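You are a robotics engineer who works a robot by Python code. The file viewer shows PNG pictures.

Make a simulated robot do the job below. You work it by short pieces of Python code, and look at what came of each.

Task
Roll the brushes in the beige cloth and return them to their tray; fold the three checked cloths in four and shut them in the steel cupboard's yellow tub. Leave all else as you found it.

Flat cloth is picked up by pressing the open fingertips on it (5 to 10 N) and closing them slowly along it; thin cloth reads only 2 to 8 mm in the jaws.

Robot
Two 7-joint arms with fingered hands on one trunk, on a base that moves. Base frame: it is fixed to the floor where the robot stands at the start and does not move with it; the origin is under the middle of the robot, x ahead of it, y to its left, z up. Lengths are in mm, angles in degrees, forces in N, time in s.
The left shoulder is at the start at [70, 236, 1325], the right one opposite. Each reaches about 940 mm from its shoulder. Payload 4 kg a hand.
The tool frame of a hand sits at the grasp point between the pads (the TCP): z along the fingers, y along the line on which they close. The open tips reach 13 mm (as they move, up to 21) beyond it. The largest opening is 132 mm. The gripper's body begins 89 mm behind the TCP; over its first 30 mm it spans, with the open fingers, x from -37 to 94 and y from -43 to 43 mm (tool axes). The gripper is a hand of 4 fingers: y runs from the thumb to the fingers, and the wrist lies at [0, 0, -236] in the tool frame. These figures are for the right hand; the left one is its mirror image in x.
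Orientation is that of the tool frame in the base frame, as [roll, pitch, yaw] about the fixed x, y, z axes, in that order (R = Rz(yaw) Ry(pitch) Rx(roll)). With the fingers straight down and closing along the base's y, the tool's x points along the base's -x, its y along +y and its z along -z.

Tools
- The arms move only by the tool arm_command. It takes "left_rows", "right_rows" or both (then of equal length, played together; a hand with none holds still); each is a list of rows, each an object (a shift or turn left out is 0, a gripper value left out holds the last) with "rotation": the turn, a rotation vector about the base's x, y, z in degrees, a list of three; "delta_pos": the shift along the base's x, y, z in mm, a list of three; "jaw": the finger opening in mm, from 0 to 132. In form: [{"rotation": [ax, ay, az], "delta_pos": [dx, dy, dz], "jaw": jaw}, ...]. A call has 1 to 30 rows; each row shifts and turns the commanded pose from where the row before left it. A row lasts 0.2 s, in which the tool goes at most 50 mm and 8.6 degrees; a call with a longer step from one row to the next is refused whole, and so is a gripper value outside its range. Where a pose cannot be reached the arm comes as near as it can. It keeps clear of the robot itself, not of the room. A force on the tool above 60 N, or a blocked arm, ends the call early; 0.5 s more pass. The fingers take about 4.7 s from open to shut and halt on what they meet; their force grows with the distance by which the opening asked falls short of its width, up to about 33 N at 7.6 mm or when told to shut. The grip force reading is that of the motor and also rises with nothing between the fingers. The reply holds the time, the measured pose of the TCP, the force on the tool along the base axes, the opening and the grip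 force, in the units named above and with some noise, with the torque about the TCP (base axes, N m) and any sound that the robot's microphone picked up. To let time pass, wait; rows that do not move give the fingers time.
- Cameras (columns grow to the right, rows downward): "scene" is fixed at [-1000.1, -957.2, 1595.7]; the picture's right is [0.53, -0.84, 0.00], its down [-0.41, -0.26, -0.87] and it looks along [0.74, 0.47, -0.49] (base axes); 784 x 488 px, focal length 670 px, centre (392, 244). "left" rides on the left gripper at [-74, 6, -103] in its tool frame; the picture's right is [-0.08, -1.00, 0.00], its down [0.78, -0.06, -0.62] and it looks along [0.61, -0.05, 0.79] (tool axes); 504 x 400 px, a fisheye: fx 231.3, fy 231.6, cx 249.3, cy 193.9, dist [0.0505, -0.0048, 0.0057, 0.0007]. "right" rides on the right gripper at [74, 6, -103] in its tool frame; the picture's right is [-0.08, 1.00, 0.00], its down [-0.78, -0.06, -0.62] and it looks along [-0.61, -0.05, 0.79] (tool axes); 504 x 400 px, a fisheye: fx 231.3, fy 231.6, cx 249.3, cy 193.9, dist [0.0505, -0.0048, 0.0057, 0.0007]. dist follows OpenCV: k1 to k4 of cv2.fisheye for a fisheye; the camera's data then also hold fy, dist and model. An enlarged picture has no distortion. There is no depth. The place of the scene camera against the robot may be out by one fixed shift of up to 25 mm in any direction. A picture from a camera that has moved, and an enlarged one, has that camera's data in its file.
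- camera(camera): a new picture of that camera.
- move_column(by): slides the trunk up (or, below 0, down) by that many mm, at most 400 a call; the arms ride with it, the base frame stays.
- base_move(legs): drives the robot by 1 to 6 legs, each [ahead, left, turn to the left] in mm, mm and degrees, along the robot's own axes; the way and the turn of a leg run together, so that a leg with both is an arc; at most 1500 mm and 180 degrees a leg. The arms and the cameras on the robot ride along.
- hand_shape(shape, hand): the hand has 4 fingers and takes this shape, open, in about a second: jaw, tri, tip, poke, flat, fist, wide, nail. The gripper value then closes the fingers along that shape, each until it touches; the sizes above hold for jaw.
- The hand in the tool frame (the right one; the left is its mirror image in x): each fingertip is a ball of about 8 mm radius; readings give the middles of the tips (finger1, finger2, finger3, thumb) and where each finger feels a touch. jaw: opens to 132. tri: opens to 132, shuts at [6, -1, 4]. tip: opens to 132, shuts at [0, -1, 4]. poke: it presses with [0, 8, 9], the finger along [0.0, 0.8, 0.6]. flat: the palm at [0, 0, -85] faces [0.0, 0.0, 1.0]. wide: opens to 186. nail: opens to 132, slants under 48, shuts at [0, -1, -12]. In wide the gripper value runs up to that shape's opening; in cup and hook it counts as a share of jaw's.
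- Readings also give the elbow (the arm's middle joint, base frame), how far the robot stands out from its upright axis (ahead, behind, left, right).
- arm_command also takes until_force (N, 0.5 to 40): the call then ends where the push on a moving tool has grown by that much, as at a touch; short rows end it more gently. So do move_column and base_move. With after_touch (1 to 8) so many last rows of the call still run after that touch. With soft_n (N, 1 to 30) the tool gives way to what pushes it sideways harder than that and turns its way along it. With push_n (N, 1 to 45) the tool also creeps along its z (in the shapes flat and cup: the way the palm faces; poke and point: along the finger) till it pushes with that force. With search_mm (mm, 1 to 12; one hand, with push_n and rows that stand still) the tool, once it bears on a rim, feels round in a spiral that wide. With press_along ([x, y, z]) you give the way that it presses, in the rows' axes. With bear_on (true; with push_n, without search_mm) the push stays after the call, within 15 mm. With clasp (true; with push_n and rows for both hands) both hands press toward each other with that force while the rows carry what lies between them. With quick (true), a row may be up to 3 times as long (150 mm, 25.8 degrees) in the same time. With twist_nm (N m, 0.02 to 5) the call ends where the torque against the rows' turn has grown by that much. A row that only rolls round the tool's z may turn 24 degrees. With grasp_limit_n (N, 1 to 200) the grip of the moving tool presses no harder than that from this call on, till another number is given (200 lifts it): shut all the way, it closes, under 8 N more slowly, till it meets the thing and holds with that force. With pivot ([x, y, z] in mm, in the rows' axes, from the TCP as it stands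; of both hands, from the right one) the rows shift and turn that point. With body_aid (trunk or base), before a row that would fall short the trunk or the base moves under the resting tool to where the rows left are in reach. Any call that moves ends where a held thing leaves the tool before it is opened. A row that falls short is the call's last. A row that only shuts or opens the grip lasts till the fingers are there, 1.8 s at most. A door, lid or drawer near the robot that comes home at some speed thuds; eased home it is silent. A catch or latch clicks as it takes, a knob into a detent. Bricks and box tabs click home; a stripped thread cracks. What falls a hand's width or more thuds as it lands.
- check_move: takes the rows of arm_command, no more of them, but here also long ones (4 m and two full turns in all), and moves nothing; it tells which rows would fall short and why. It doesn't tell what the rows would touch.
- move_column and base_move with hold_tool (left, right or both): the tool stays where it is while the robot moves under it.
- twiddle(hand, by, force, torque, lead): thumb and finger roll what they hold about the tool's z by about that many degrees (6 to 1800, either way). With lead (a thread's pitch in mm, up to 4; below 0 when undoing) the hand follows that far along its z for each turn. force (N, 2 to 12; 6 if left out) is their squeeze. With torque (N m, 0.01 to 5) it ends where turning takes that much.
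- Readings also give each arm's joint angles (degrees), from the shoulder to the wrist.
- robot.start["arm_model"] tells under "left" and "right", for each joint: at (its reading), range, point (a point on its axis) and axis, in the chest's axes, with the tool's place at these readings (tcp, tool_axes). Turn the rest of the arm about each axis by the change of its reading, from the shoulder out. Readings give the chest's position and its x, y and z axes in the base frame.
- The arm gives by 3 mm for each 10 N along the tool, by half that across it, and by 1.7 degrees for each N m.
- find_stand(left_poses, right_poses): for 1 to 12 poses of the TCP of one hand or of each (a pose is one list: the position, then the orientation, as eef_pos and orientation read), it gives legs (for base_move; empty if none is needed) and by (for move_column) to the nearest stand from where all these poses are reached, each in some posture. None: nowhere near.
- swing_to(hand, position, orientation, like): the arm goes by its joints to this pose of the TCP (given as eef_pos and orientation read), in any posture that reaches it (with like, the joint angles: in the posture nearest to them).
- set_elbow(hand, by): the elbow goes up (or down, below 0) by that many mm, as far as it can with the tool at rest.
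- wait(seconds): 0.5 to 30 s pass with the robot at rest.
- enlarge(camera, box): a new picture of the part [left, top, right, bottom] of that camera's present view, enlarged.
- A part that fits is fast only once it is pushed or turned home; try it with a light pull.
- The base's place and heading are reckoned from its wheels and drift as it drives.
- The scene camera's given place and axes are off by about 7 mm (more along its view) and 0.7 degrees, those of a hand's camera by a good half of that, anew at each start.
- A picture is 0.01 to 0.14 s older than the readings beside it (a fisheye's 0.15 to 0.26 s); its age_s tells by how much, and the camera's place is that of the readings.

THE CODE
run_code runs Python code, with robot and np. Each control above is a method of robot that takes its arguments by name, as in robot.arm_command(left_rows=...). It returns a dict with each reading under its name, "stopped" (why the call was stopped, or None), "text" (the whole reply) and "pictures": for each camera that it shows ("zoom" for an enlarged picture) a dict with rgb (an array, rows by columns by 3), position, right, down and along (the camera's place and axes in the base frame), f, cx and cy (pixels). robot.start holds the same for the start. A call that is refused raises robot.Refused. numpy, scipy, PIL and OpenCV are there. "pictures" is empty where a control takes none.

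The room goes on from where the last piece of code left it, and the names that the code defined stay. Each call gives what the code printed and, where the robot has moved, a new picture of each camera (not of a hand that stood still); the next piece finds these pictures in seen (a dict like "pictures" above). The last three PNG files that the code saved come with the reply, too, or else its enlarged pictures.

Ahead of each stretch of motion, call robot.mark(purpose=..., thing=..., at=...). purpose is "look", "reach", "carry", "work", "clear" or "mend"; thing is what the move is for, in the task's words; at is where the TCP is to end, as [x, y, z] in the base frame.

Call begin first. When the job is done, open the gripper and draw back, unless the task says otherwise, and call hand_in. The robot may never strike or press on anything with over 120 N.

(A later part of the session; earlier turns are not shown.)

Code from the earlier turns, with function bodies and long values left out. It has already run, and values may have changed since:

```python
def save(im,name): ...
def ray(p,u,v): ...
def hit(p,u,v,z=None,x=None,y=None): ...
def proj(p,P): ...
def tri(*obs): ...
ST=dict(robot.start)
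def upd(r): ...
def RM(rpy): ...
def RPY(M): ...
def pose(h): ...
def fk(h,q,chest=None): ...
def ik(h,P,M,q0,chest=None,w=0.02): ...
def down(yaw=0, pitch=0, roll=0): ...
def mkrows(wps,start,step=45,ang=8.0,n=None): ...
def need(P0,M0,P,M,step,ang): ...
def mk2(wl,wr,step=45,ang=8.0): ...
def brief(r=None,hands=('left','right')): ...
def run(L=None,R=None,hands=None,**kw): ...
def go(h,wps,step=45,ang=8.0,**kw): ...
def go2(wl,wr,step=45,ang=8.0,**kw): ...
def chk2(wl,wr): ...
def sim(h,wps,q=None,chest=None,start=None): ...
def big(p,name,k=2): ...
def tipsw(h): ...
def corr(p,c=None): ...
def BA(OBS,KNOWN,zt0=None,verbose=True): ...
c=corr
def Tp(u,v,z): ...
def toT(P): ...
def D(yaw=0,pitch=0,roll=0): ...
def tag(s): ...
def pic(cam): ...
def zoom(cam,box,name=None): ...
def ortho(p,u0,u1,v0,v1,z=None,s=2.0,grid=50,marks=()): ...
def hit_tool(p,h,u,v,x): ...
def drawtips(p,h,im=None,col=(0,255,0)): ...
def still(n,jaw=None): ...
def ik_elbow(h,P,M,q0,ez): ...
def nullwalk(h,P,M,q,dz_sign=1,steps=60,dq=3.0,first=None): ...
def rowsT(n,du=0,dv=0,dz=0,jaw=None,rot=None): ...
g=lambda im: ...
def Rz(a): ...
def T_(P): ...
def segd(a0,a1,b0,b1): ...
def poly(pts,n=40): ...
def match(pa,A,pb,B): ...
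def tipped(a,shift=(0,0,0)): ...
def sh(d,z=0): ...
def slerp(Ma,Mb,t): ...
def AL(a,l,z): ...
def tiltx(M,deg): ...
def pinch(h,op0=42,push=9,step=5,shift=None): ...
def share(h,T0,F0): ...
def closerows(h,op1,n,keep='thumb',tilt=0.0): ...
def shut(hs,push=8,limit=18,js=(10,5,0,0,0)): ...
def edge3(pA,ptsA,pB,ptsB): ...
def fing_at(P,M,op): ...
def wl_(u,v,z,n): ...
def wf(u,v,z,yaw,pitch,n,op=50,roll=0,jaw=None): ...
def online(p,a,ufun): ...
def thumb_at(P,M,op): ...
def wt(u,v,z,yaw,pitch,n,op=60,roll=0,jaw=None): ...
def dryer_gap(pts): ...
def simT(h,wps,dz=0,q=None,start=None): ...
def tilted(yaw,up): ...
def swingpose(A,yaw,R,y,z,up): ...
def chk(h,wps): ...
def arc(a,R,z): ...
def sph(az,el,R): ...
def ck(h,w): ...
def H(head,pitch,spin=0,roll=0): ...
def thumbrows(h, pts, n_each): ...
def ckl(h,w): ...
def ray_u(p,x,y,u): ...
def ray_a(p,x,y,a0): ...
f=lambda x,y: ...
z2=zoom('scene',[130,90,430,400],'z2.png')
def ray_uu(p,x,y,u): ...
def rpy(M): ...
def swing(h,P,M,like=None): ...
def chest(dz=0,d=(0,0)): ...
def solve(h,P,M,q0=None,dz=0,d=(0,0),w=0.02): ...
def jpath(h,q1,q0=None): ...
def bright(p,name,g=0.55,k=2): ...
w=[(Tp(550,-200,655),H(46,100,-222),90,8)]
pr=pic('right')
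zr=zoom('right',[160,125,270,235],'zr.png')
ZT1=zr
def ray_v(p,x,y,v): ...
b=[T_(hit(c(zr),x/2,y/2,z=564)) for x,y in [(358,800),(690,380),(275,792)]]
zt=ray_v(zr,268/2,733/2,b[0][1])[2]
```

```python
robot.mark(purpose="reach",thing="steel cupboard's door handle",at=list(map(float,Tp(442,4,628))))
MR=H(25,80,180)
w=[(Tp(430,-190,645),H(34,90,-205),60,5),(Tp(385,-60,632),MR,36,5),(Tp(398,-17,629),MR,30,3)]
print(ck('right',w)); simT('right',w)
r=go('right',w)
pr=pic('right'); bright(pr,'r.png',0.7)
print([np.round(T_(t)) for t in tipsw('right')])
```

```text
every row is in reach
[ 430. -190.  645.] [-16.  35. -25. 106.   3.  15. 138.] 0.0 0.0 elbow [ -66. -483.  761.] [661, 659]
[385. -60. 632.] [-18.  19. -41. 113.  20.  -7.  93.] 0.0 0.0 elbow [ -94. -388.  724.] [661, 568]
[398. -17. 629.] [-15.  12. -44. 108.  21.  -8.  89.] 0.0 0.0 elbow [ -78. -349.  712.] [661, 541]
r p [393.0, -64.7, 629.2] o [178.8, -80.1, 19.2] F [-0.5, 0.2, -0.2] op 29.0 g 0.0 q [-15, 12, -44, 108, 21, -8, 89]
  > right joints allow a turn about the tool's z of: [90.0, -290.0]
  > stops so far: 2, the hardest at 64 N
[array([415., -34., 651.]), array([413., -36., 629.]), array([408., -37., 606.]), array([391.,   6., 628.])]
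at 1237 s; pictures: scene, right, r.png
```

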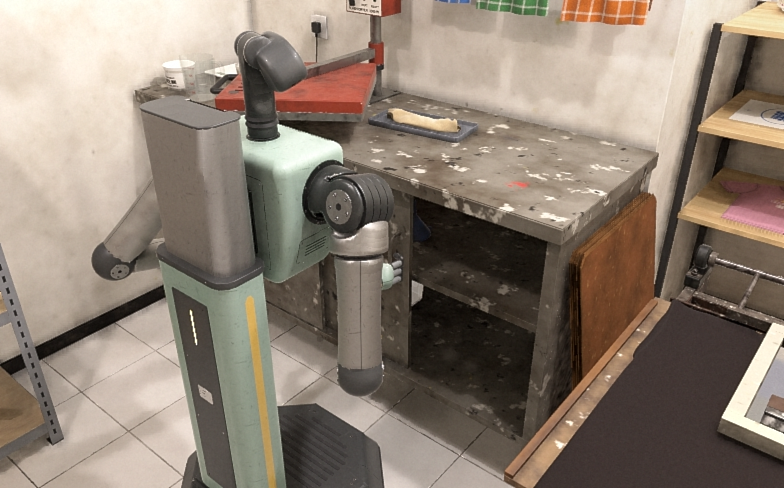

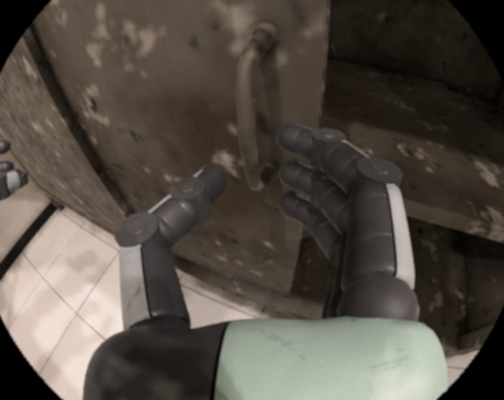

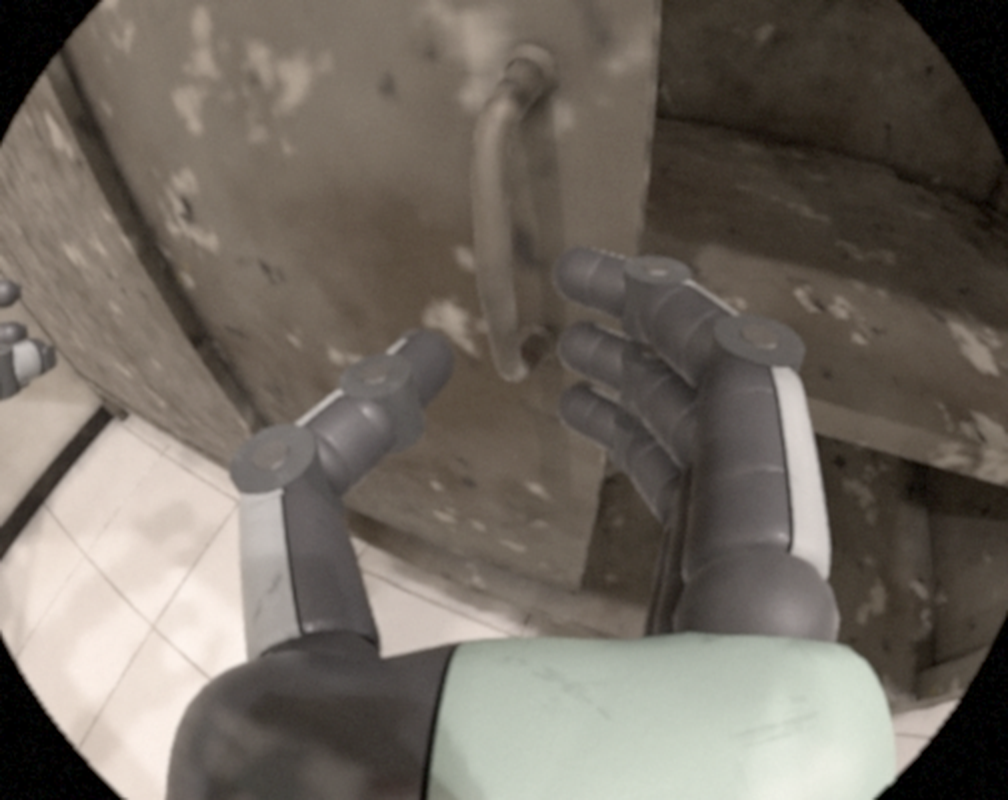

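```python
rose=ray_uu(pr,530/2,72/2,479); print('rose',rose, 'bar',ray_uu(pr,490/2,230/2,439))
vb=rose[1]
r=go('right',[(Tp(441,vb+1,628),MR,28,4)],until_force=8)
r=run(R=still(3,0),grasp_limit_n=14)
print([np.round(T_(t)) for t in tipsw('right')])
robot.mark(purpose="work",thing="steel cupboard's door",at=list(map(float,Tp(442,-432,628))))
w=[(Tp(442,-150,628),H(10,79,180),None,6),(Tp(442,-405,628),H(-10,78,180),None,9)]
r=go('right',w,soft_n=6)
r=go('right',[(Tp(442,-445,628),H(-10,78,180),None,8)],until_force=9)
print(T_(pose('right')[0]))
pr=pic('right'); bright(pr,'r.png',0.7)
```

```text
rose [479.    3.5 686.9] bar [439.    4.5 642.7]
r p [439.0, -48.3, 627.4] o [178.8, -80.1, 19.1] F [0.1, -0.2, 0.0] op 27.2 g 0.1 q [-8, 8, -44, 101, 20, -9, 90]
  > right joints allow a turn about the tool's z of: [90.0, -310.0]
  > stops so far: 2, the hardest at 64 N
r p [439.5, -48.0, 627.7] o [-179.9, -80.0, 18.0] F [2.1, 2.3, -0.1] op 0.0 g 14.1 q [-8, 8, -44, 101, 20, -10, 91]
  > right joints allow a turn about the tool's z of: [90.0, -310.0]
  > stops so far: 2, the hardest at 64 N
[array([445.,  12., 650.]), array([450.,   1., 626.]), array([444.,   2., 605.]), array([442.,  11., 626.])]
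r p [396.9, -457.2, 628.2] o [-179.7, -77.9, -15.7] F [6.8, -1.1, 0.5] op 0.0 g 13.8 q [-26, 26, -10, 112, 25, -12, 112]
  > right joints allow a turn about the tool's z of: [80.0, -300.0]
  > stops so far: 2, the hardest at 64 N
STOPPED: stopped in row 8 (right hand): the force on the tool changed by as much as was asked; the commanded pose now lies on the row's line, as far along as the tool got
r p [393.5, -484.3, 628.7] o [179.5, -78.7, -15.9] F [4.9, 0.0, -0.2] op 0.0 g 14.1 q [-26, 28, -8, 110, 24, -10, 114]
  > right joints allow a turn about the tool's z of: [80.0, -310.0]
  > heard: thud
  > stops so far: 2, the hardest at 64 N
  > stopped in row 8 (right hand): the force on the tool changed by as much as was asked; the commanded pose now lies on the row's line, as far along as the tool got
[ 448.8 -433.5  628.7]
at 1247 s; pictures: scene, right, r.png
```

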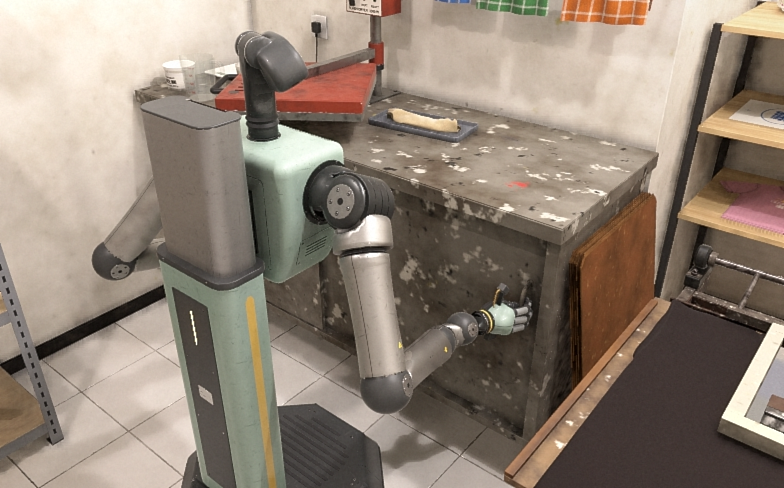

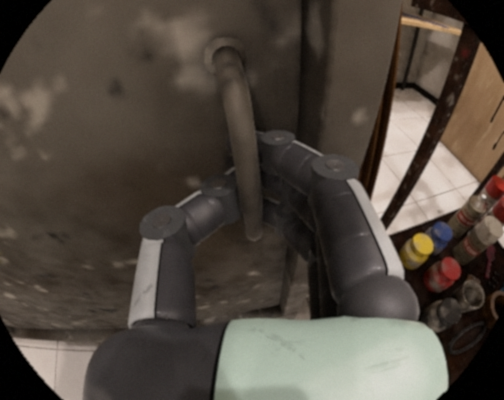

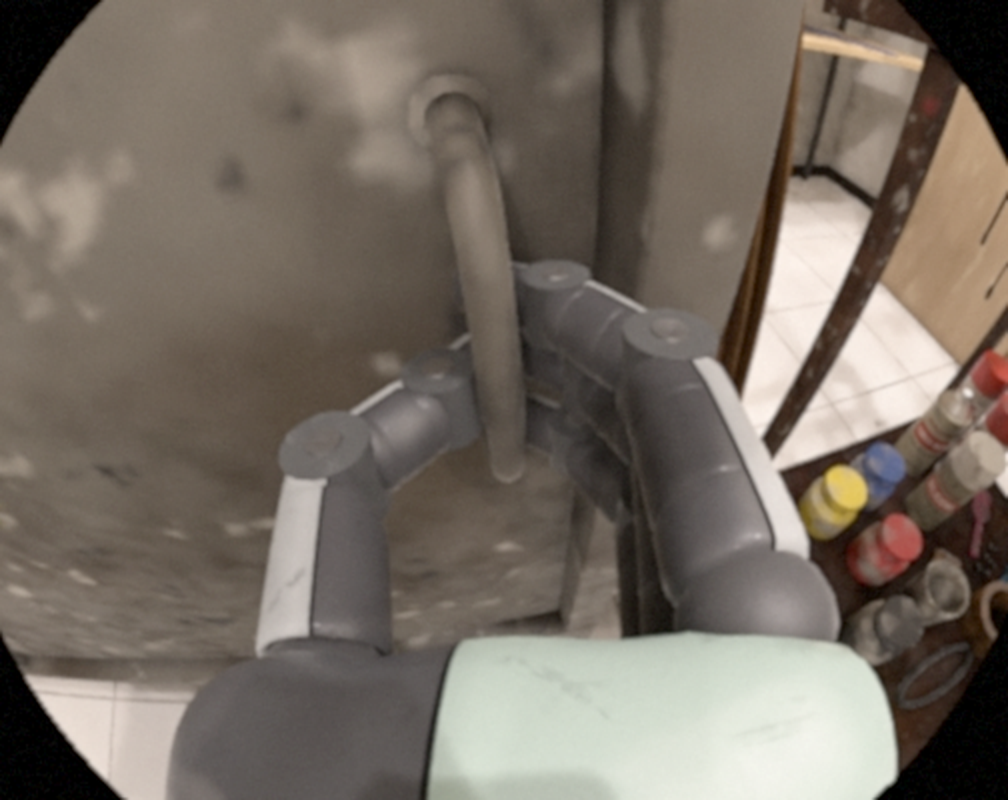

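```python
robot.mark(purpose="clear",thing="steel cupboard's door handle",at=list(map(float,Tp(320,-350,640))))
P,M=pose('right')
w=[(Tp(447,-431,628.5),M,22,4),(Tp(405,-425,629),M,24,2),(Tp(320,-330,640),H(0,62,180),34,4)]
r=go('right',w)
ps=pic('scene')
print('rack foot',T_(hit(c(ps),55,441,z=0)),'wall',[T_(hit(c(ps),*p,z=0)) for p in [(0,383),(100,338)]])
z=zoom('scene',[120,40,400,215],'z.png')
print('handle',[ray_uu(ps,x,y,455) for x,y in [(130+212/2.61,90+92/1.574),(130+218/2.61,90+134/1.574)]])
zs=zoom('scene',[470,240,600,400],'zs.png')
```

```text
r p [275.5, -365.2, 640.7] o [-179.8, -61.9, -7.2] F [-0.1, 0.1, -0.2] op 33.0 g 0.1 q [-47, 30, -11, 136, 23, -27, 105]
  > right joints allow a turn about the tool's z of: [70.0, -280.0]
  > stops so far: 2, the hardest at 64 N
rack foot [-326.2  761.5    0. ] wall [array([-312.1, 1183. ,    0. ]), array([  54.7, 1150.8,    0. ])]
handle [array([455. , 821.9, 749.9]), array([455. , 829.9, 646.4])]
at 1251 s; pictures: scene, right, z.png, zs.png
```

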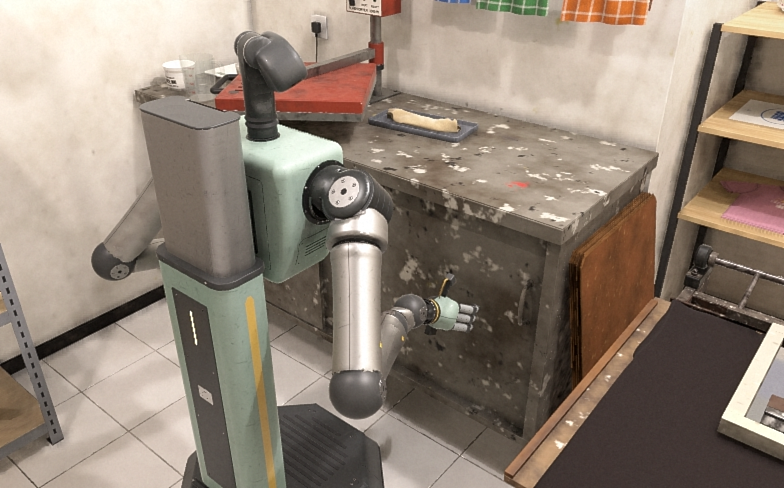

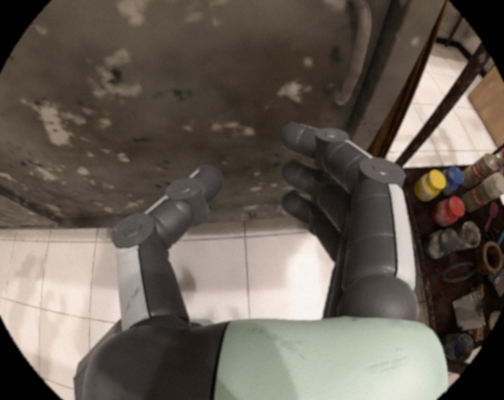

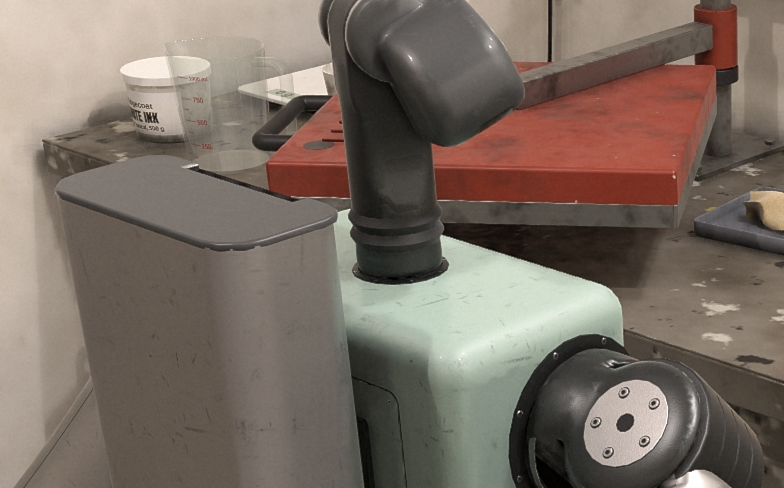

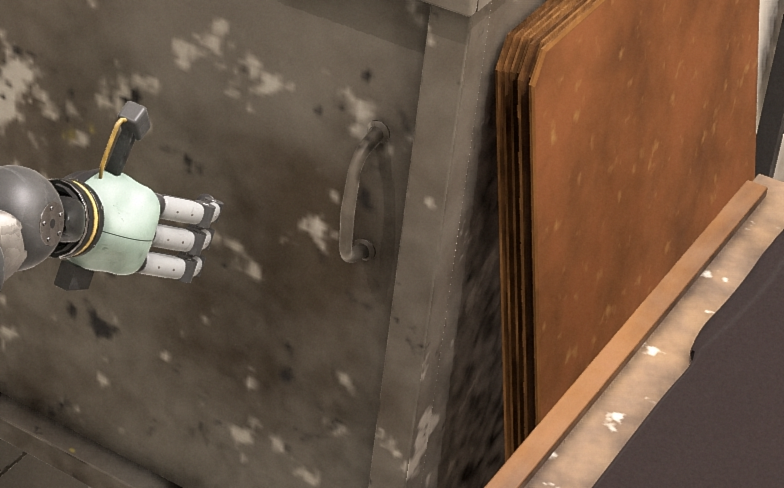

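```python
print('handle L',[ray_uu(z2,x,y,455) for x,y in [(212,92),(218,134)]], [ray_uu(z2,x,y,420) for x,y in [(201,100),(205,130)]])
print('dryer',[T_(hit(c(z),*p,z=1043)) for p in [(268,163),(675,173),(716,67)]],'handle',[T_(hit(c(z),*p,z=zz)) for zz in (1030,1060) for p in [(256,140),(300,99)]])
print('table left front',T_(hit(c(z),43,138,z=902)))
def ray_vv(p,x,y,v):
    a=T_(hit(c(p),x,y,z=1100)); b=T_(hit(c(p),x,y,z=900)); t=(v-a[1])/(b[1]-a[1]); return np.round(a+t*(b-a),1)
print('chest front corner',[ray_vv(z,620,310,v) for v in (-190,-210)],'head front',[ray_vv(z,523,90,v) for v in (-60,-130)])
print('shoulder front',ray_vv(ps,393,205,-330))
print([l for l in r['text'].split('\n') if l.startswith(('stands','robot x','chest','trunk'))])
pl=pic('left'); bright(pl,'l.png',0.8)
```

```text
handle L [array([ 455. , 1112.5,  678.2]), array([ 455. , 1118. ,  566.9])] [array([ 420. , 1108.3,  669.3]), array([ 420. , 1114.4,  590.2])]
dryer [array([ 254.,  481., 1043.]), array([ 490.9,  144.1, 1043. ]), array([ 832.2,  380.7, 1043. ])] handle [array([ 323. ,  592.7, 1030. ]), array([ 456.7,  686.1, 1030. ]), array([ 261.5,  506.7, 1060. ]), array([ 388.2,  595.1, 1060. ])]
table left front [ 413.3 1180.7  902. ]
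chest front corner [array([  55.1, -190. , 1113. ]), array([  34.2, -210. , 1124.3])] head front [array([  96.1,  -60. , 1241.1]), array([  29.4, -130. , 1266.6])]
shoulder front [  46.2 -330.  1039.9]
['trunk travel left (down, up): [-529.0, 411.0]', 'robot x, y, heading: [-93.8, -51.5, -6.4]', 'stands out: [440.0, 290.0, 430.0, 480.0]', 'chest position: [-93.2, -49.5, 1050.1]', 'chest axes: [[0.9944, -0.1058, -0.0001], [0.1058, 0.9944, 0.0001], [0.0001, -0.0001, 1.0]]']
at 1251 s; pictures: l.png
```

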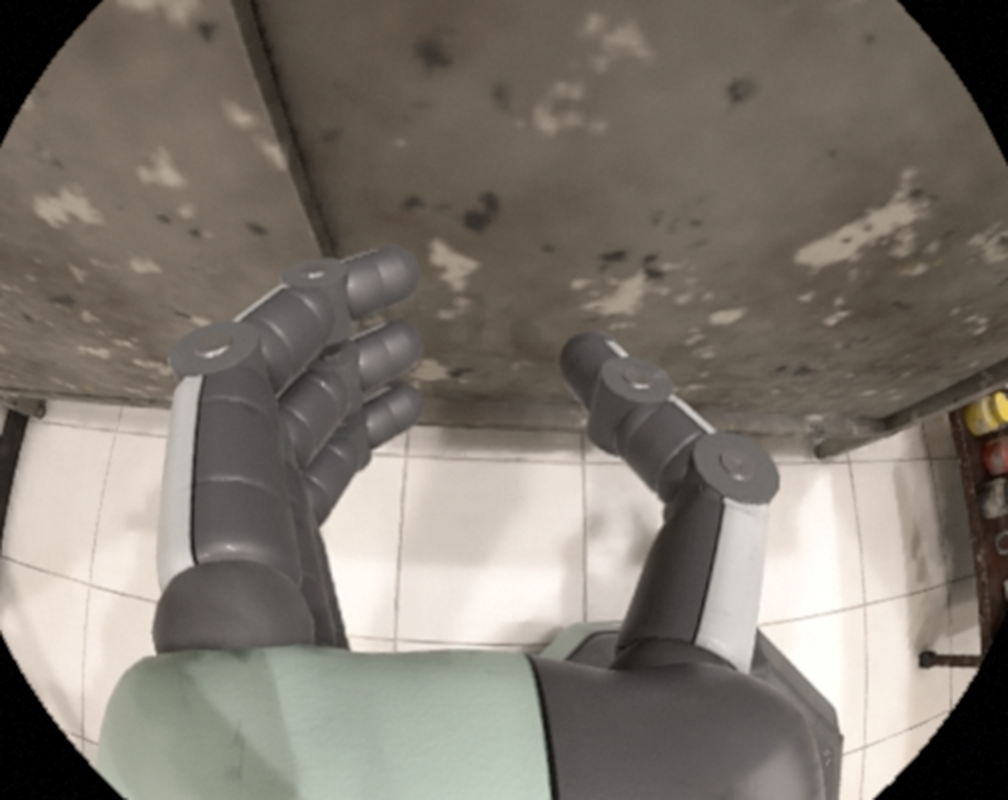

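```python
robot.mark(purpose="reach",thing="steel cupboard's left door handle",at=list(map(float,Tp(417,1114,625))))
r=upd(robot.base_move(legs=[[64,620,0]])); brief(r)
print([l for l in r['text'].split('\n') if l.startswith(('stands','robot x','chest'))],T_(np.array(ST['chest position'])))
print(T_(pose('left')[0]),T_(pose('right')[0]))
ML=H(12,78,0)
w=[(Tp(335,980,635),H(8,70,0),34,4),(Tp(345,1095,628),ML,34,4)]
print(ck('left',w)); simT('left',w+[(Tp(417,1114,625),ML,None),(Tp(417,800,625),H(-5,78,0),None),(Tp(417,550,625),H(-28,78,0),None),(Tp(417,360,625),H(-42,78,0),None)])
```

```text
l p [465.7, 779.6, 640.0] o [-179.8, 59.9, 173.8] F [-1.9, 1.3, 0.8] op 38.8 g 0.2 q [-46, 21, -3, 136, 9, -31, 105]
r p [404.0, 238.3, 640.7] o [-179.6, -62.0, -6.8] F [-0.2, -0.1, -0.2] op 33.0 g 0.0 q [-47, 30, -11, 136, 23, -27, 106]
  > stops so far: 2, the hardest at 64 N
['robot x, y, heading: [31.4, 547.4, -5.2]', 'stands out: [440.0, 290.0, 430.0, 480.0]', 'chest position: [30.6, 550.2, 1049.7]', 'chest axes: [[0.9955, -0.0952, 0.0001], [0.0952, 0.9955, 0.0008], [-0.0002, -0.0008, 1.0]]'] [ -35.7  549.9 1049.7]
[368.7 829.9 640. ] [372.4 285.1 640.7]
every row is in reach
[335. 980. 635.] [-56.  26.  14. 125.   8.  -6. 121.] 0.0 0.0 elbow [-217.  940.  852.] [517, 699]
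[ 345. 1095.  628.] [-51.  29.  21. 109.   8.   8. 129.] 0.0 0.0 elbow [-191.  960.  838.] [517, 785]
[ 417. 1114.  625.] [-38.  33.  18. 101.   6.   4. 130.] 0.0 0.0 elbow [-133.  982.  808.] [517, 781]
[417. 800. 625.] [-37.  20.  -9. 119.  10.  -3. 102.] 0.0 0.0 elbow [-151.  896.  770.] [517, 599]
[417. 550. 625.] [-25.  11. -30. 114.   3.  -8.  87.] 0.0 0.0 elbow [-96. 836. 727.] [517, 483]
[417. 360. 625.] [-13.  -3. -42.  97.  -0. -12.  79.] 0.0 0.0 elbow [-27. 748. 708.] [517, 405]
at 1254 s; pictures: scene, right, left
```

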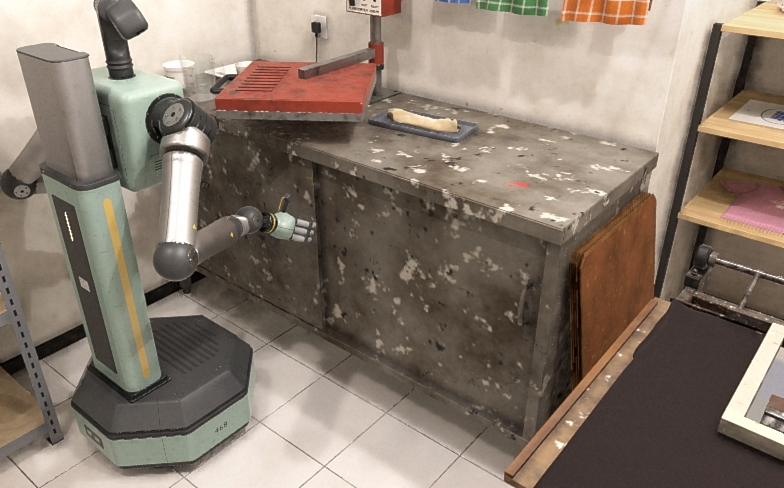

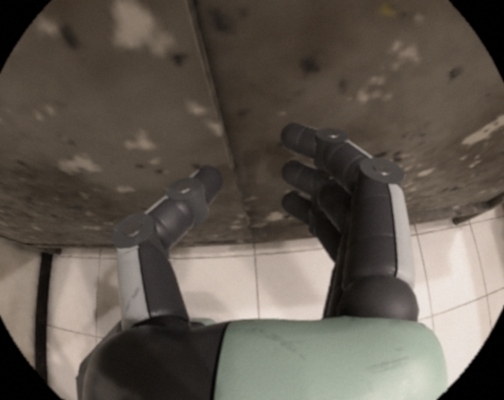

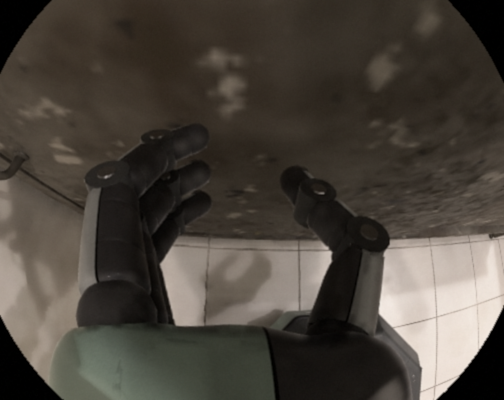

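```python
PL0=pic('left')
wl=[(Tp(335,980,635),H(8,70,0),34,4),(Tp(335,1085,628),ML,34,4)]
wr=[(Tp(345,240,630),H(0,58,180),34,4),(Tp(325,190,620),H(0,55,180),34,4)]
print(chk2(wl,wr)['text'][:30])
r=go2(wl,wr)
pl=pic('left'); bright(pl,'l.png',0.6); bright(PL0,'l0.png',0.6)
```

```text
every row is in reach
left fingertips at the last pose, as now bent (base frame): [[470.0, 1067.0, 649.0], [467.0, 1066.0, 627.0], [462.0, 1066.0, 604.0], [470.0, 1008.0, 627.0]]
right fingertips at the last pose, as now bent (base frame): [[361.0, 124.0, 635.0], [348.0, 125.0, 617.0], [335.0, 127.0, 598.0], [352.0, 176.0, 618.0]]
every row is in reach
left fin
l p [462.9, 1038.5, 627.7] o [-179.2, 77.8, -174.4] F [-2.2, 1.3, 0.7] op 34.2 g 0.0 q [-53, 28, 21, 110, 9, 9, 128]
r p [345.0, 150.6, 620.5] o [-179.8, -55.1, -6.8] F [0.1, 0.5, -0.4] op 33.0 g 0.1 q [-65, 45, 7, 134, 16, -22, 128]
  > left joints allow a turn about the tool's z of: [320.0, -70.0]
  > right joints allow a turn about the tool's z of: [50.0, -310.0]
  > stops so far: 2, the hardest at 64 N
at 1256 s; pictures: scene, right, left, l.png, l0.png
```

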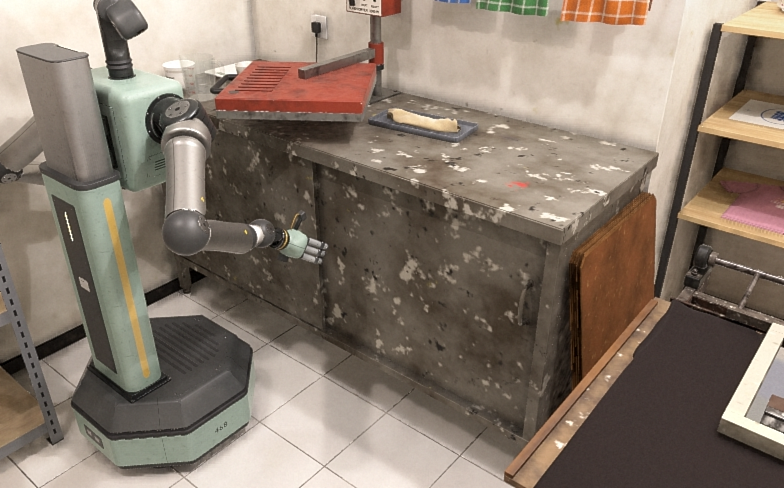

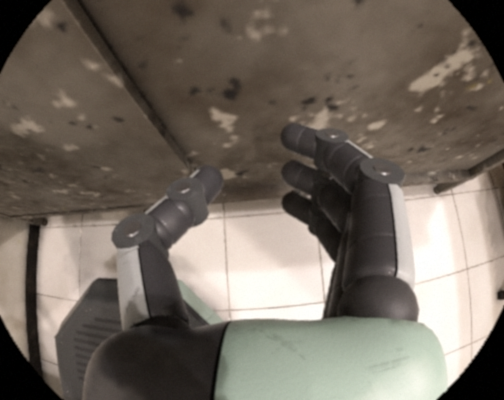

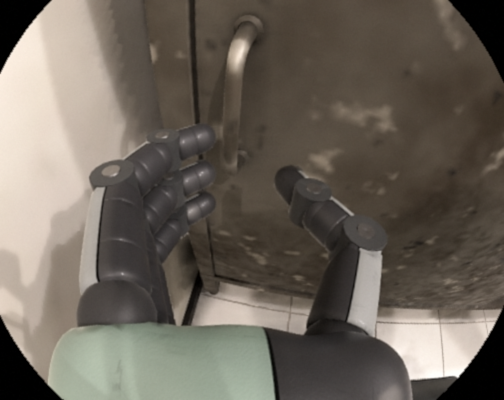

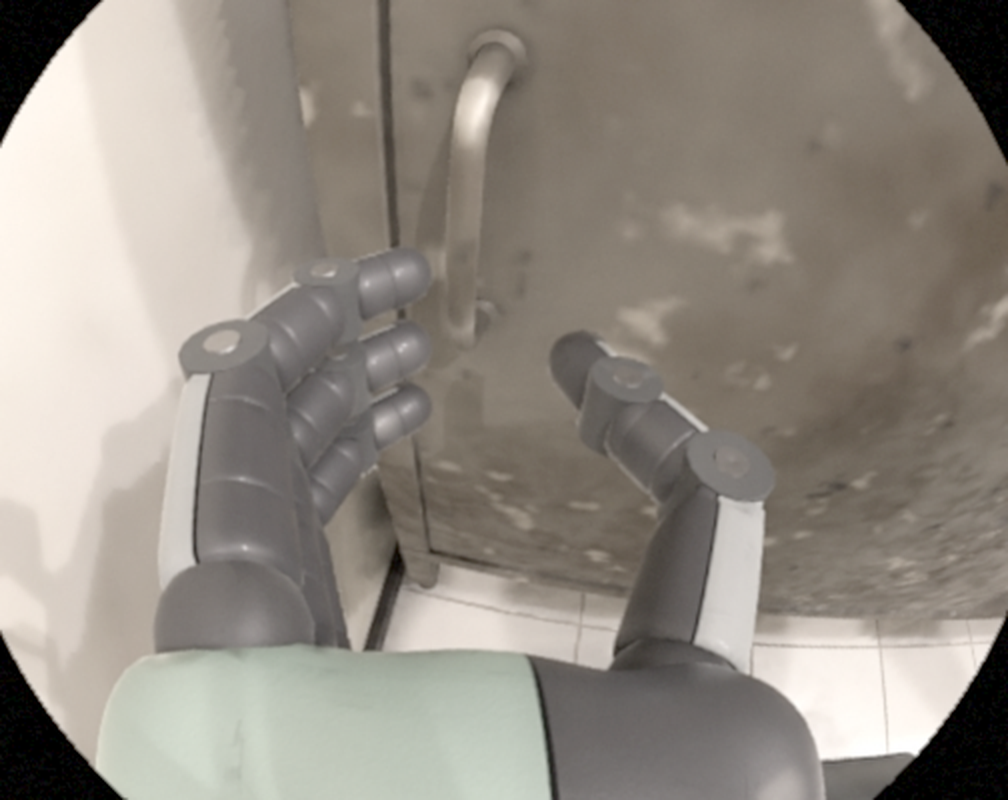

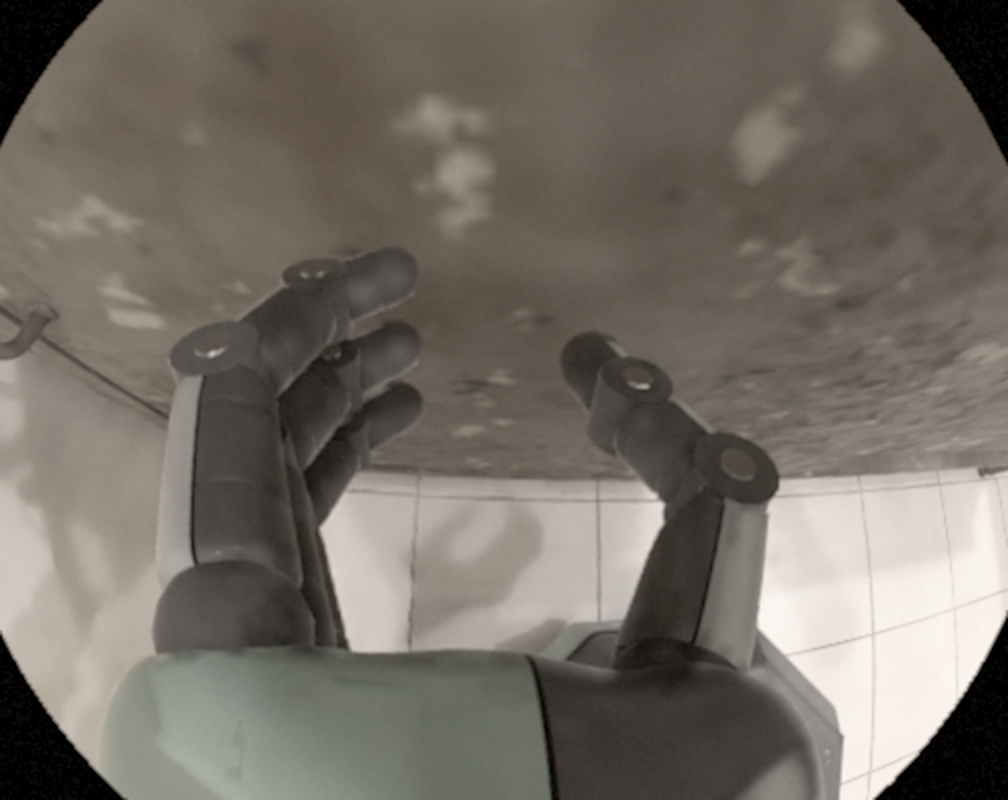

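```python
for nm,a,b in [('bottom rose',(482,316),(44,316)),('wide patch',(740,228),(88,218))]:
    X,e=tri((c(pl),a[0]/2,a[1]/2),(c(PL0),b[0]/2,b[1]/2)); print(nm,T_(X),e)
for uu in (425,435,445,455): print(uu,[ray_uu(pl,x/2,y/2,uu) for x,y in [(497,55),(482,316)]],'bar',ray_uu(pl,464/2,210/2,uu-40))
print('floor wall',[T_(hit(c(pl),x/2,y/2,z=0)) for x,y in [(385,640),(405,575),(430,588)]])
pr=pic('right')
print('R door edge bottom etc',[T_(hit(c(pr),x,y,z=0)) for x,y in [(227,203),(228,310),(322,200),(325,300)]])
```

```text
bottom rose [ 418.3 1106.8  566. ] [2.2, 2.2]
wide patch [ 426.3 1004.4  639.9] [2.2, 2.2]
425 [array([ 425. , 1110.9,  689.1]), array([ 425. , 1108.5,  562.7])] bar [ 385.  1109.4  644.9]
435 [array([ 435. , 1113. ,  687.2]), array([ 435. , 1110.5,  553.6])] bar [ 395.  1112.1  639.1]
445 [array([ 445. , 1115.1,  685.3]), array([ 445. , 1112.5,  544.5])] bar [ 405.  1114.7  633.4]
455 [array([ 455. , 1117.3,  683.4]), array([ 455. , 1114.5,  535.3])] bar [ 415.  1117.4  627.6]
floor wall [array([ 324.3, 1202.4,    0. ]), array([ 431.2, 1204.4,    0. ]), array([ 422.1, 1160.8,    0. ])]
R door edge bottom etc [array([478.6, 302.9,   0. ]), array([131.1, 309.9,   0. ]), array([468.6, -15.2,   0. ]), array([144.4,   5.2,   0. ])]
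at 1256 s; pictures: none, as the robot has not moved
```

```python
r=go('left',[(Tp(360,1105,628),ML,28,2),(Tp(383,1109,628),ML,26,3)],until_force=8)
r=run(L=still(3,0),grasp_limit_n=16)
print([np.round(T_(t)) for t in tipsw('left')])
robot.mark(purpose="work",thing="steel cupboard's left door",at=list(map(float,Tp(390,380,628))))
w=[(Tp(385,1080,628),ML,None,3),(Tp(387,800,628),H(-6,78,0),None,9),(Tp(390,560,628),H(-28,78,0),None,9)]
print(ck('left',w))
r=go('left',w,soft_n=5)
print(T_(pose('left')[0]),T_(np.array(ST['left_elbow'])))
pl=pic('left'); bright(pl,'l.png',0.6)
```

```text
l p [514.4, 1054.1, 628.2] o [179.6, 78.4, -175.0] F [-0.1, 0.1, 0.4] op 24.8 g 0.2 q [-45, 31, 20, 105, 8, 6, 130]
  > left joints allow a turn about the tool's z of: [330.0, -80.0]
  > stops so far: 2, the hardest at 64 N
l p [515.9, 1051.5, 628.2] o [178.9, 78.4, -175.8] F [3.3, -5.1, 0.4] op 0.0 g 16.1 q [-44, 31, 20, 105, 8, 6, 130]
  > left joints allow a turn about the tool's z of: [330.0, -80.0]
  > stops so far: 2, the hardest at 64 N
[array([ 392., 1107.,  650.]), array([ 389., 1112.,  627.]), array([ 385., 1112.,  605.]), array([ 391., 1099.,  628.])]
every row is in reach
l p [478.6, 508.2, 627.0] o [178.8, 77.6, 147.0] F [1.1, 0.4, -0.7] op 0.0 g 3.3 q [-29, 8, -27, 115, 2, -8, 83]
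  > left joints allow a turn about the tool's z of: [280.0, -90.0]
  > stops so far: 2, the hardest at 64 N
[414.1 562.  627. ] [-114.9  816.   732.9]
at 1266 s; pictures: scene, left, l.png
```

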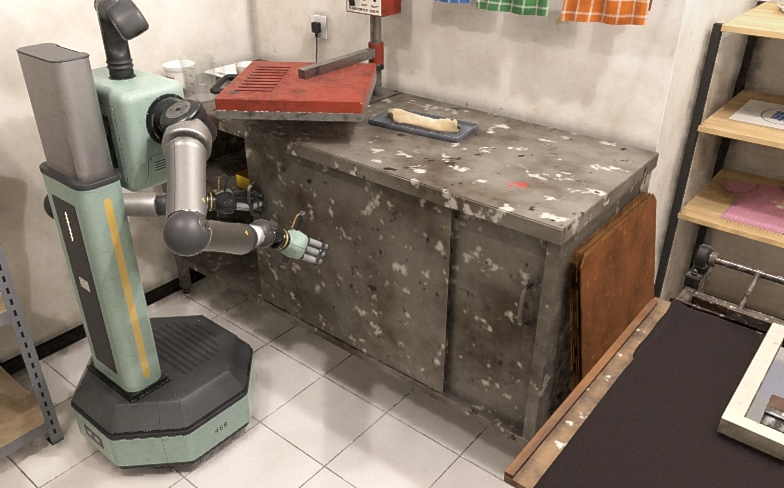

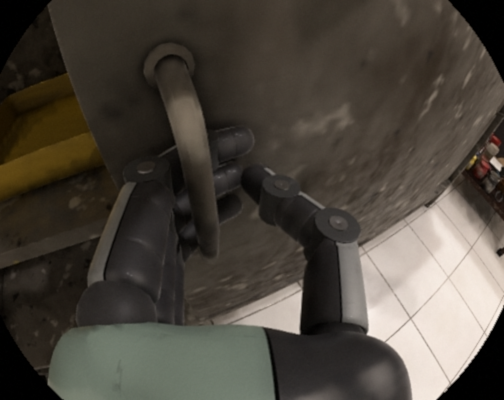

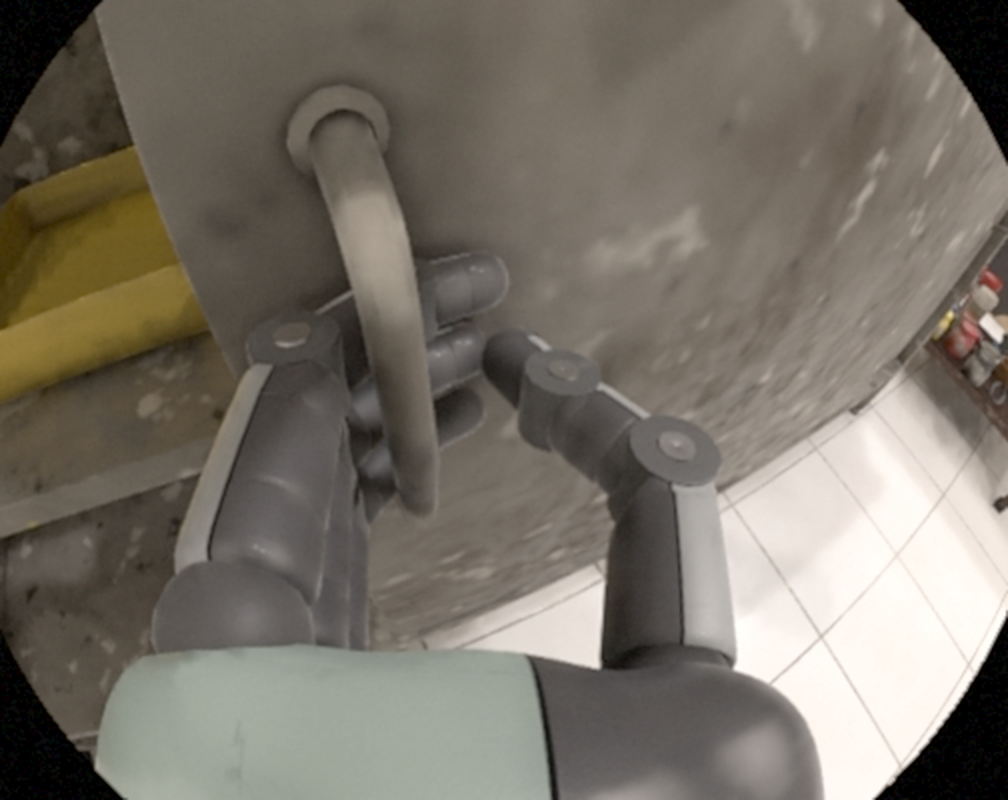

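```python
print('rose',ray_uu(pl,338/2,135/2,432), 'door edge',[ray_uu(pl,x/2,y/2,432) for x,y in [(100,30),(180,265)]])
print('shelf front top',[ray_uu(pl,x/2,y/2,500) for x,y in [(5,505),(190,447)]])
for zs_ in (555,562):
    print('front bottom',[T_(hit(c(pl),x/2,y/2,z=zs_)) for x,y in [(2,404),(100,368),(205,332)]])
    print('rim',[T_(hit(c(pl),x/2,y/2,z=zs_+45)) for x,y in [(2,330),(180,264),(20,193),(133,147)]])
# triangulate with the earlier view from the right half
X,e=tri((c(pl),20/2,193/2),(c(ZT1),447/2,420/2)); print('far-left top corner',T_(X),e)
z=zoom('scene',[195,130,295,260],'z.png'); bright(z,'z.png',0.6,1)
```

```text
rose [432.  592.1 688.8] door edge [array([432. , 630.5, 718.2]), array([432. , 630.9, 668.5])]
shelf front top [array([500. , 825.9, 524.5]), array([500. , 693.8, 524.7])]
front bottom [array([548.9, 814.2, 555. ]), array([549.2, 739.3, 555. ]), array([551. , 671.7, 555. ])]
rim [array([550.6, 778.3, 600. ]), array([552.4, 668.7, 600. ]), array([769. , 854.9, 600. ]), array([781.2, 742. , 600. ])]
front bottom [array([540.1, 805.3, 562. ]), array([540.4, 733.5, 562. ]), array([542.1, 668.7, 562. ])]
rim [array([538.4, 768.1, 607. ]), array([540. , 664.9, 607. ]), array([744.2, 840.3, 607. ]), array([755.8, 734. , 607. ])]
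far-left top corner [799.3 872.8 592.1] [0.7, 0.7]
at 1266 s; pictures: z.png
```

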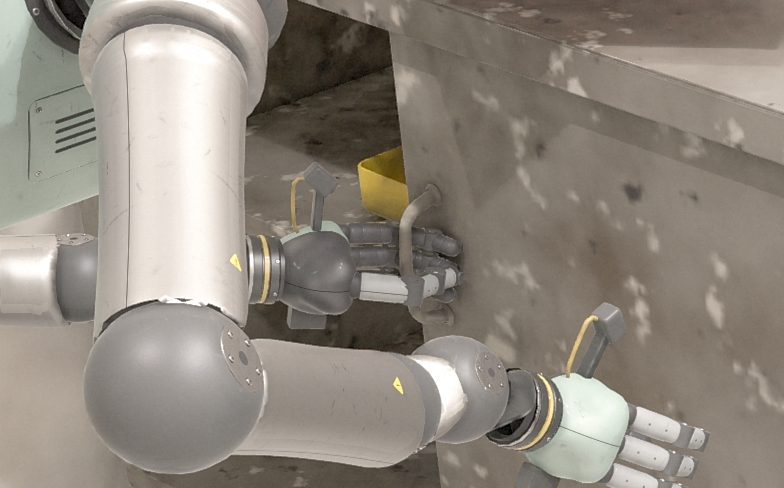

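```python
P,M=pose('left')
for q2 in (8,25,35):
    q0=np.array(ST['left_joint angles']); 
    if q2>8: q0=q0+np.array([10,q2-8,-20,0,0,0,0])
    print(q2); simT('left',[(P,M,None),(Tp(410,470,627),H(-30,78,0),None),(Tp(412,380,627),H(-32,78,0),None)],q=q0)
print(ck('left',[(Tp(410,470,627),H(-30,78,0),None),(Tp(412,380,627),H(-32,78,0),None)]))
```

```text
8
[414.1 562.  627. ] [-29.   7. -27. 115.   2.  -9.  83.] 0.0 0.0 elbow [-115.  815.  732.] [516, 482]
[410. 470. 627.] [-25.   1. -34. 109.   3.  -9.  77.] 0.0 0.0 elbow [-95. 771. 723.] [516, 442]
[412. 380. 627.] [-21.  -9. -40.  99.   7.  -8.  70.] 0.0 0.0 elbow [-72. 713. 724.] [516, 406]
25
[414.1 562.  627. ] [-22.  17. -38. 115.  15.  -9.  90.] 0.0 0.0 elbow [-81. 869. 728.] [516, 482]
[410. 470. 627.] [-18.   9. -44. 109.  14. -10.  84.] 0.0 0.0 elbow [-60. 818. 713.] [516, 442]
[412. 380. 627.] [-14.  -2. -50.  99.  17.  -9.  78.] 0.0 0.0 elbow [-38. 751. 709.] [516, 406]
35
[414.1 562.  627. ] [-21.  19. -40. 115.  17.  -9.  91.] 0.0 0.0 elbow [-73. 878. 728.] [516, 482]
[410. 470. 627.] [-17.  10. -46. 108.  17. -10.  85.] 0.0 0.0 elbow [-52. 826. 712.] [516, 442]
[412. 380. 627.] [-13.  -1. -51.  98.  19.  -9.  80.] 0.0 0.0 elbow [-31. 758. 707.] [516, 406]
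every row is in reach
at 1266 s; pictures: scene
```

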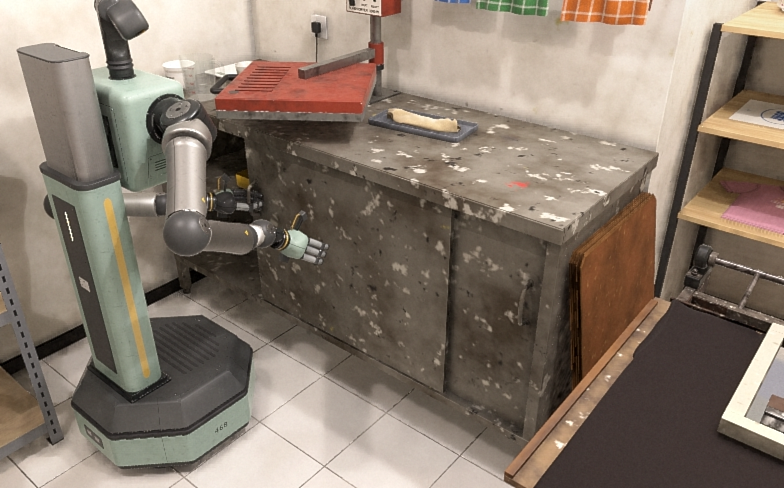

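```python
r=go('left',[(Tp(411,540,627),H(-28,78,0),None,2),(Tp(412,402,627),H(-29,78,0),None,8)],until_force=14)
print(T_(pose('left')[0]),T_(np.array(ST['left_elbow'])))
pl=pic('left'); bright(pl,'l.png',0.6)
z=zoom('scene',[195,130,325,260],'z.png'); bright(z,'z.png',0.6,1)
```

```text
l p [460.4, 351.3, 628.1] o [-179.2, 78.1, 144.8] F [5.0, 1.2, 1.4] op 0.0 g 3.3 q [-21, -5, -42, 101, 12, -7, 73]
  > left joints allow a turn about the tool's z of: [290.0, 0.0]
  > stops so far: 2, the hardest at 64 N
[414.9 404.1 628.1] [-72.4 731.7 721.1]
at 1273 s; pictures: scene, left, l.png, z.png
```

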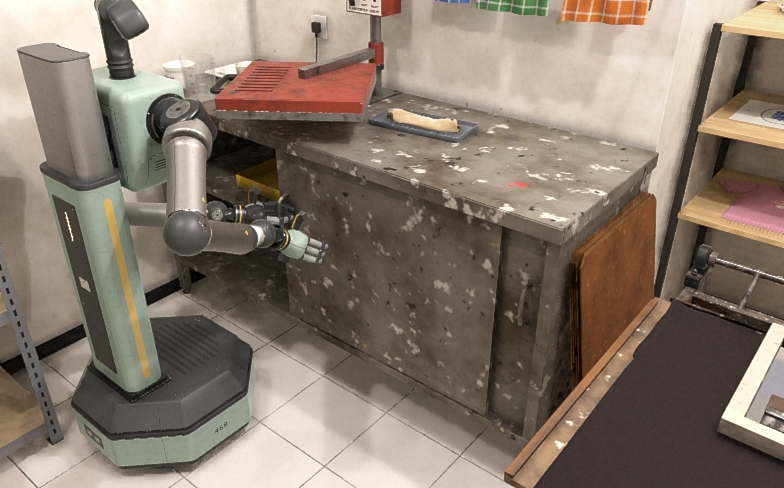

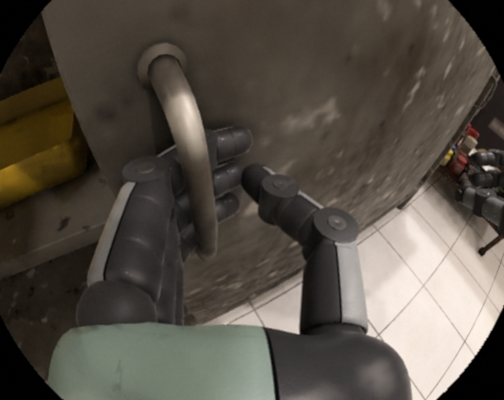

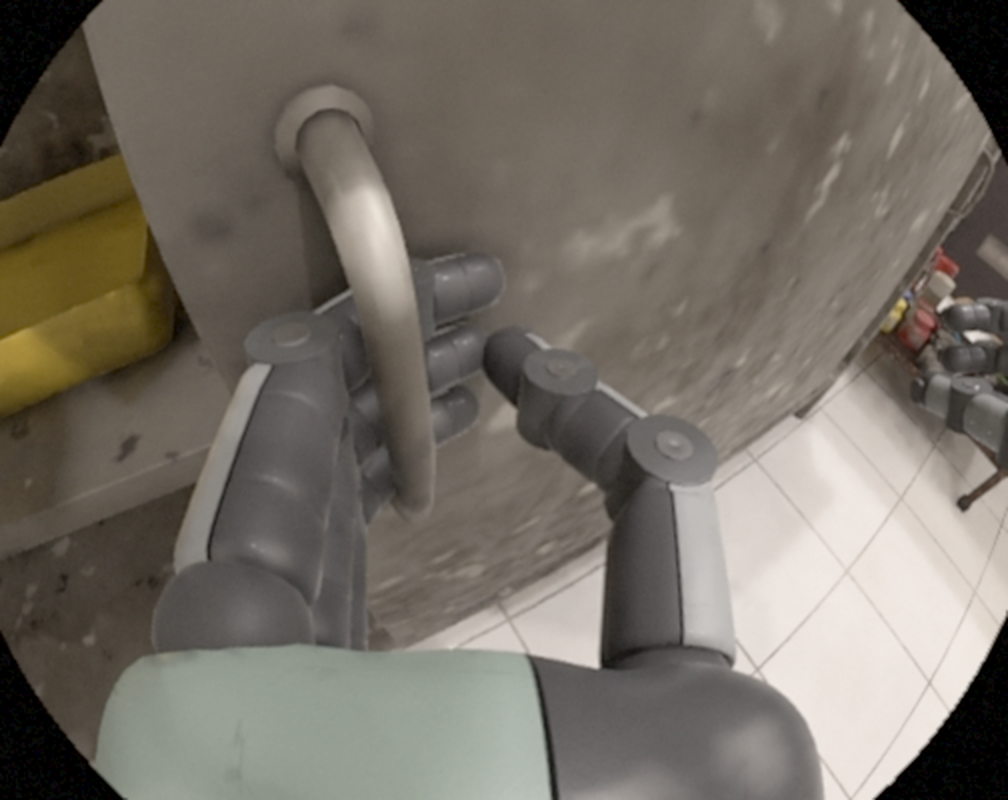

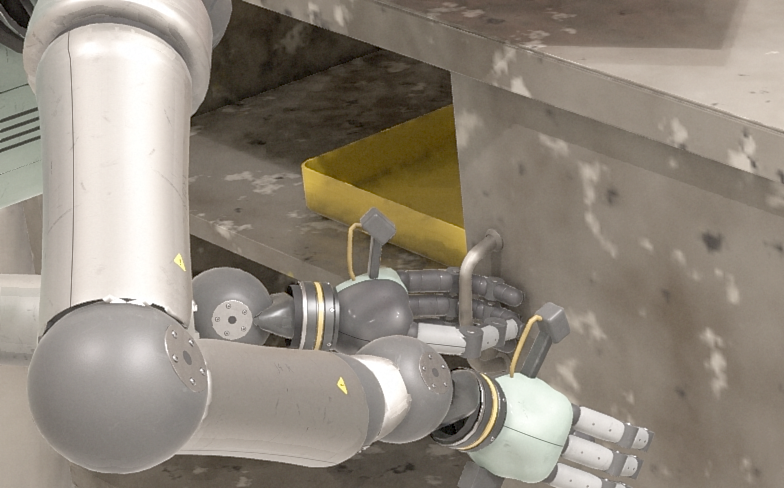

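```python
ZREF=z; PLa=pl
print('rose',ray_uu(pl,325/2,135/2,432),'edge',ray_uu(pl,130/2,180/2,432))
robot.mark(purpose="clear",thing="steel cupboard's left door handle",at=list(map(float,Tp(345,470,635))))
w=[(Tp(411,422,628),H(-15,78,0),12,3),(Tp(402,437,628),H(0,78,0),30,4),(Tp(350,440,630),H(0,76,0),32,2)]
print(ck('left',w)); simT('left',w)
```

```text
rose [432.  436.6 691.1] edge [432.  473.7 692.5]
left hand would fall short: row 7 (row 7: the arm would meet the robot's body; short by 3.0 mm and 3.0 degrees; no clear posture reaches the last pose from here; it does with the base -71.0 mm ahead and -71.0 to the left; it does with the tool turned by [-4.0,
[411. 422. 628.] [-26. -13. -43.  98.  24.   2.  67.] 0.0 0.0 elbow [-97. 684. 741.] [515, 408]
[402. 437. 628.] [-28. -21. -46.  91.  39.  14.  67.] 0.0 0.0 elbow [-98. 639. 761.] [510, 405]
[350. 440. 630.] [-35. -18. -50.  95.  41.  15.  66.] 0.0 0.0 elbow [-137.  651.  774.] [515, 419]
at 1273 s; pictures: scene
```

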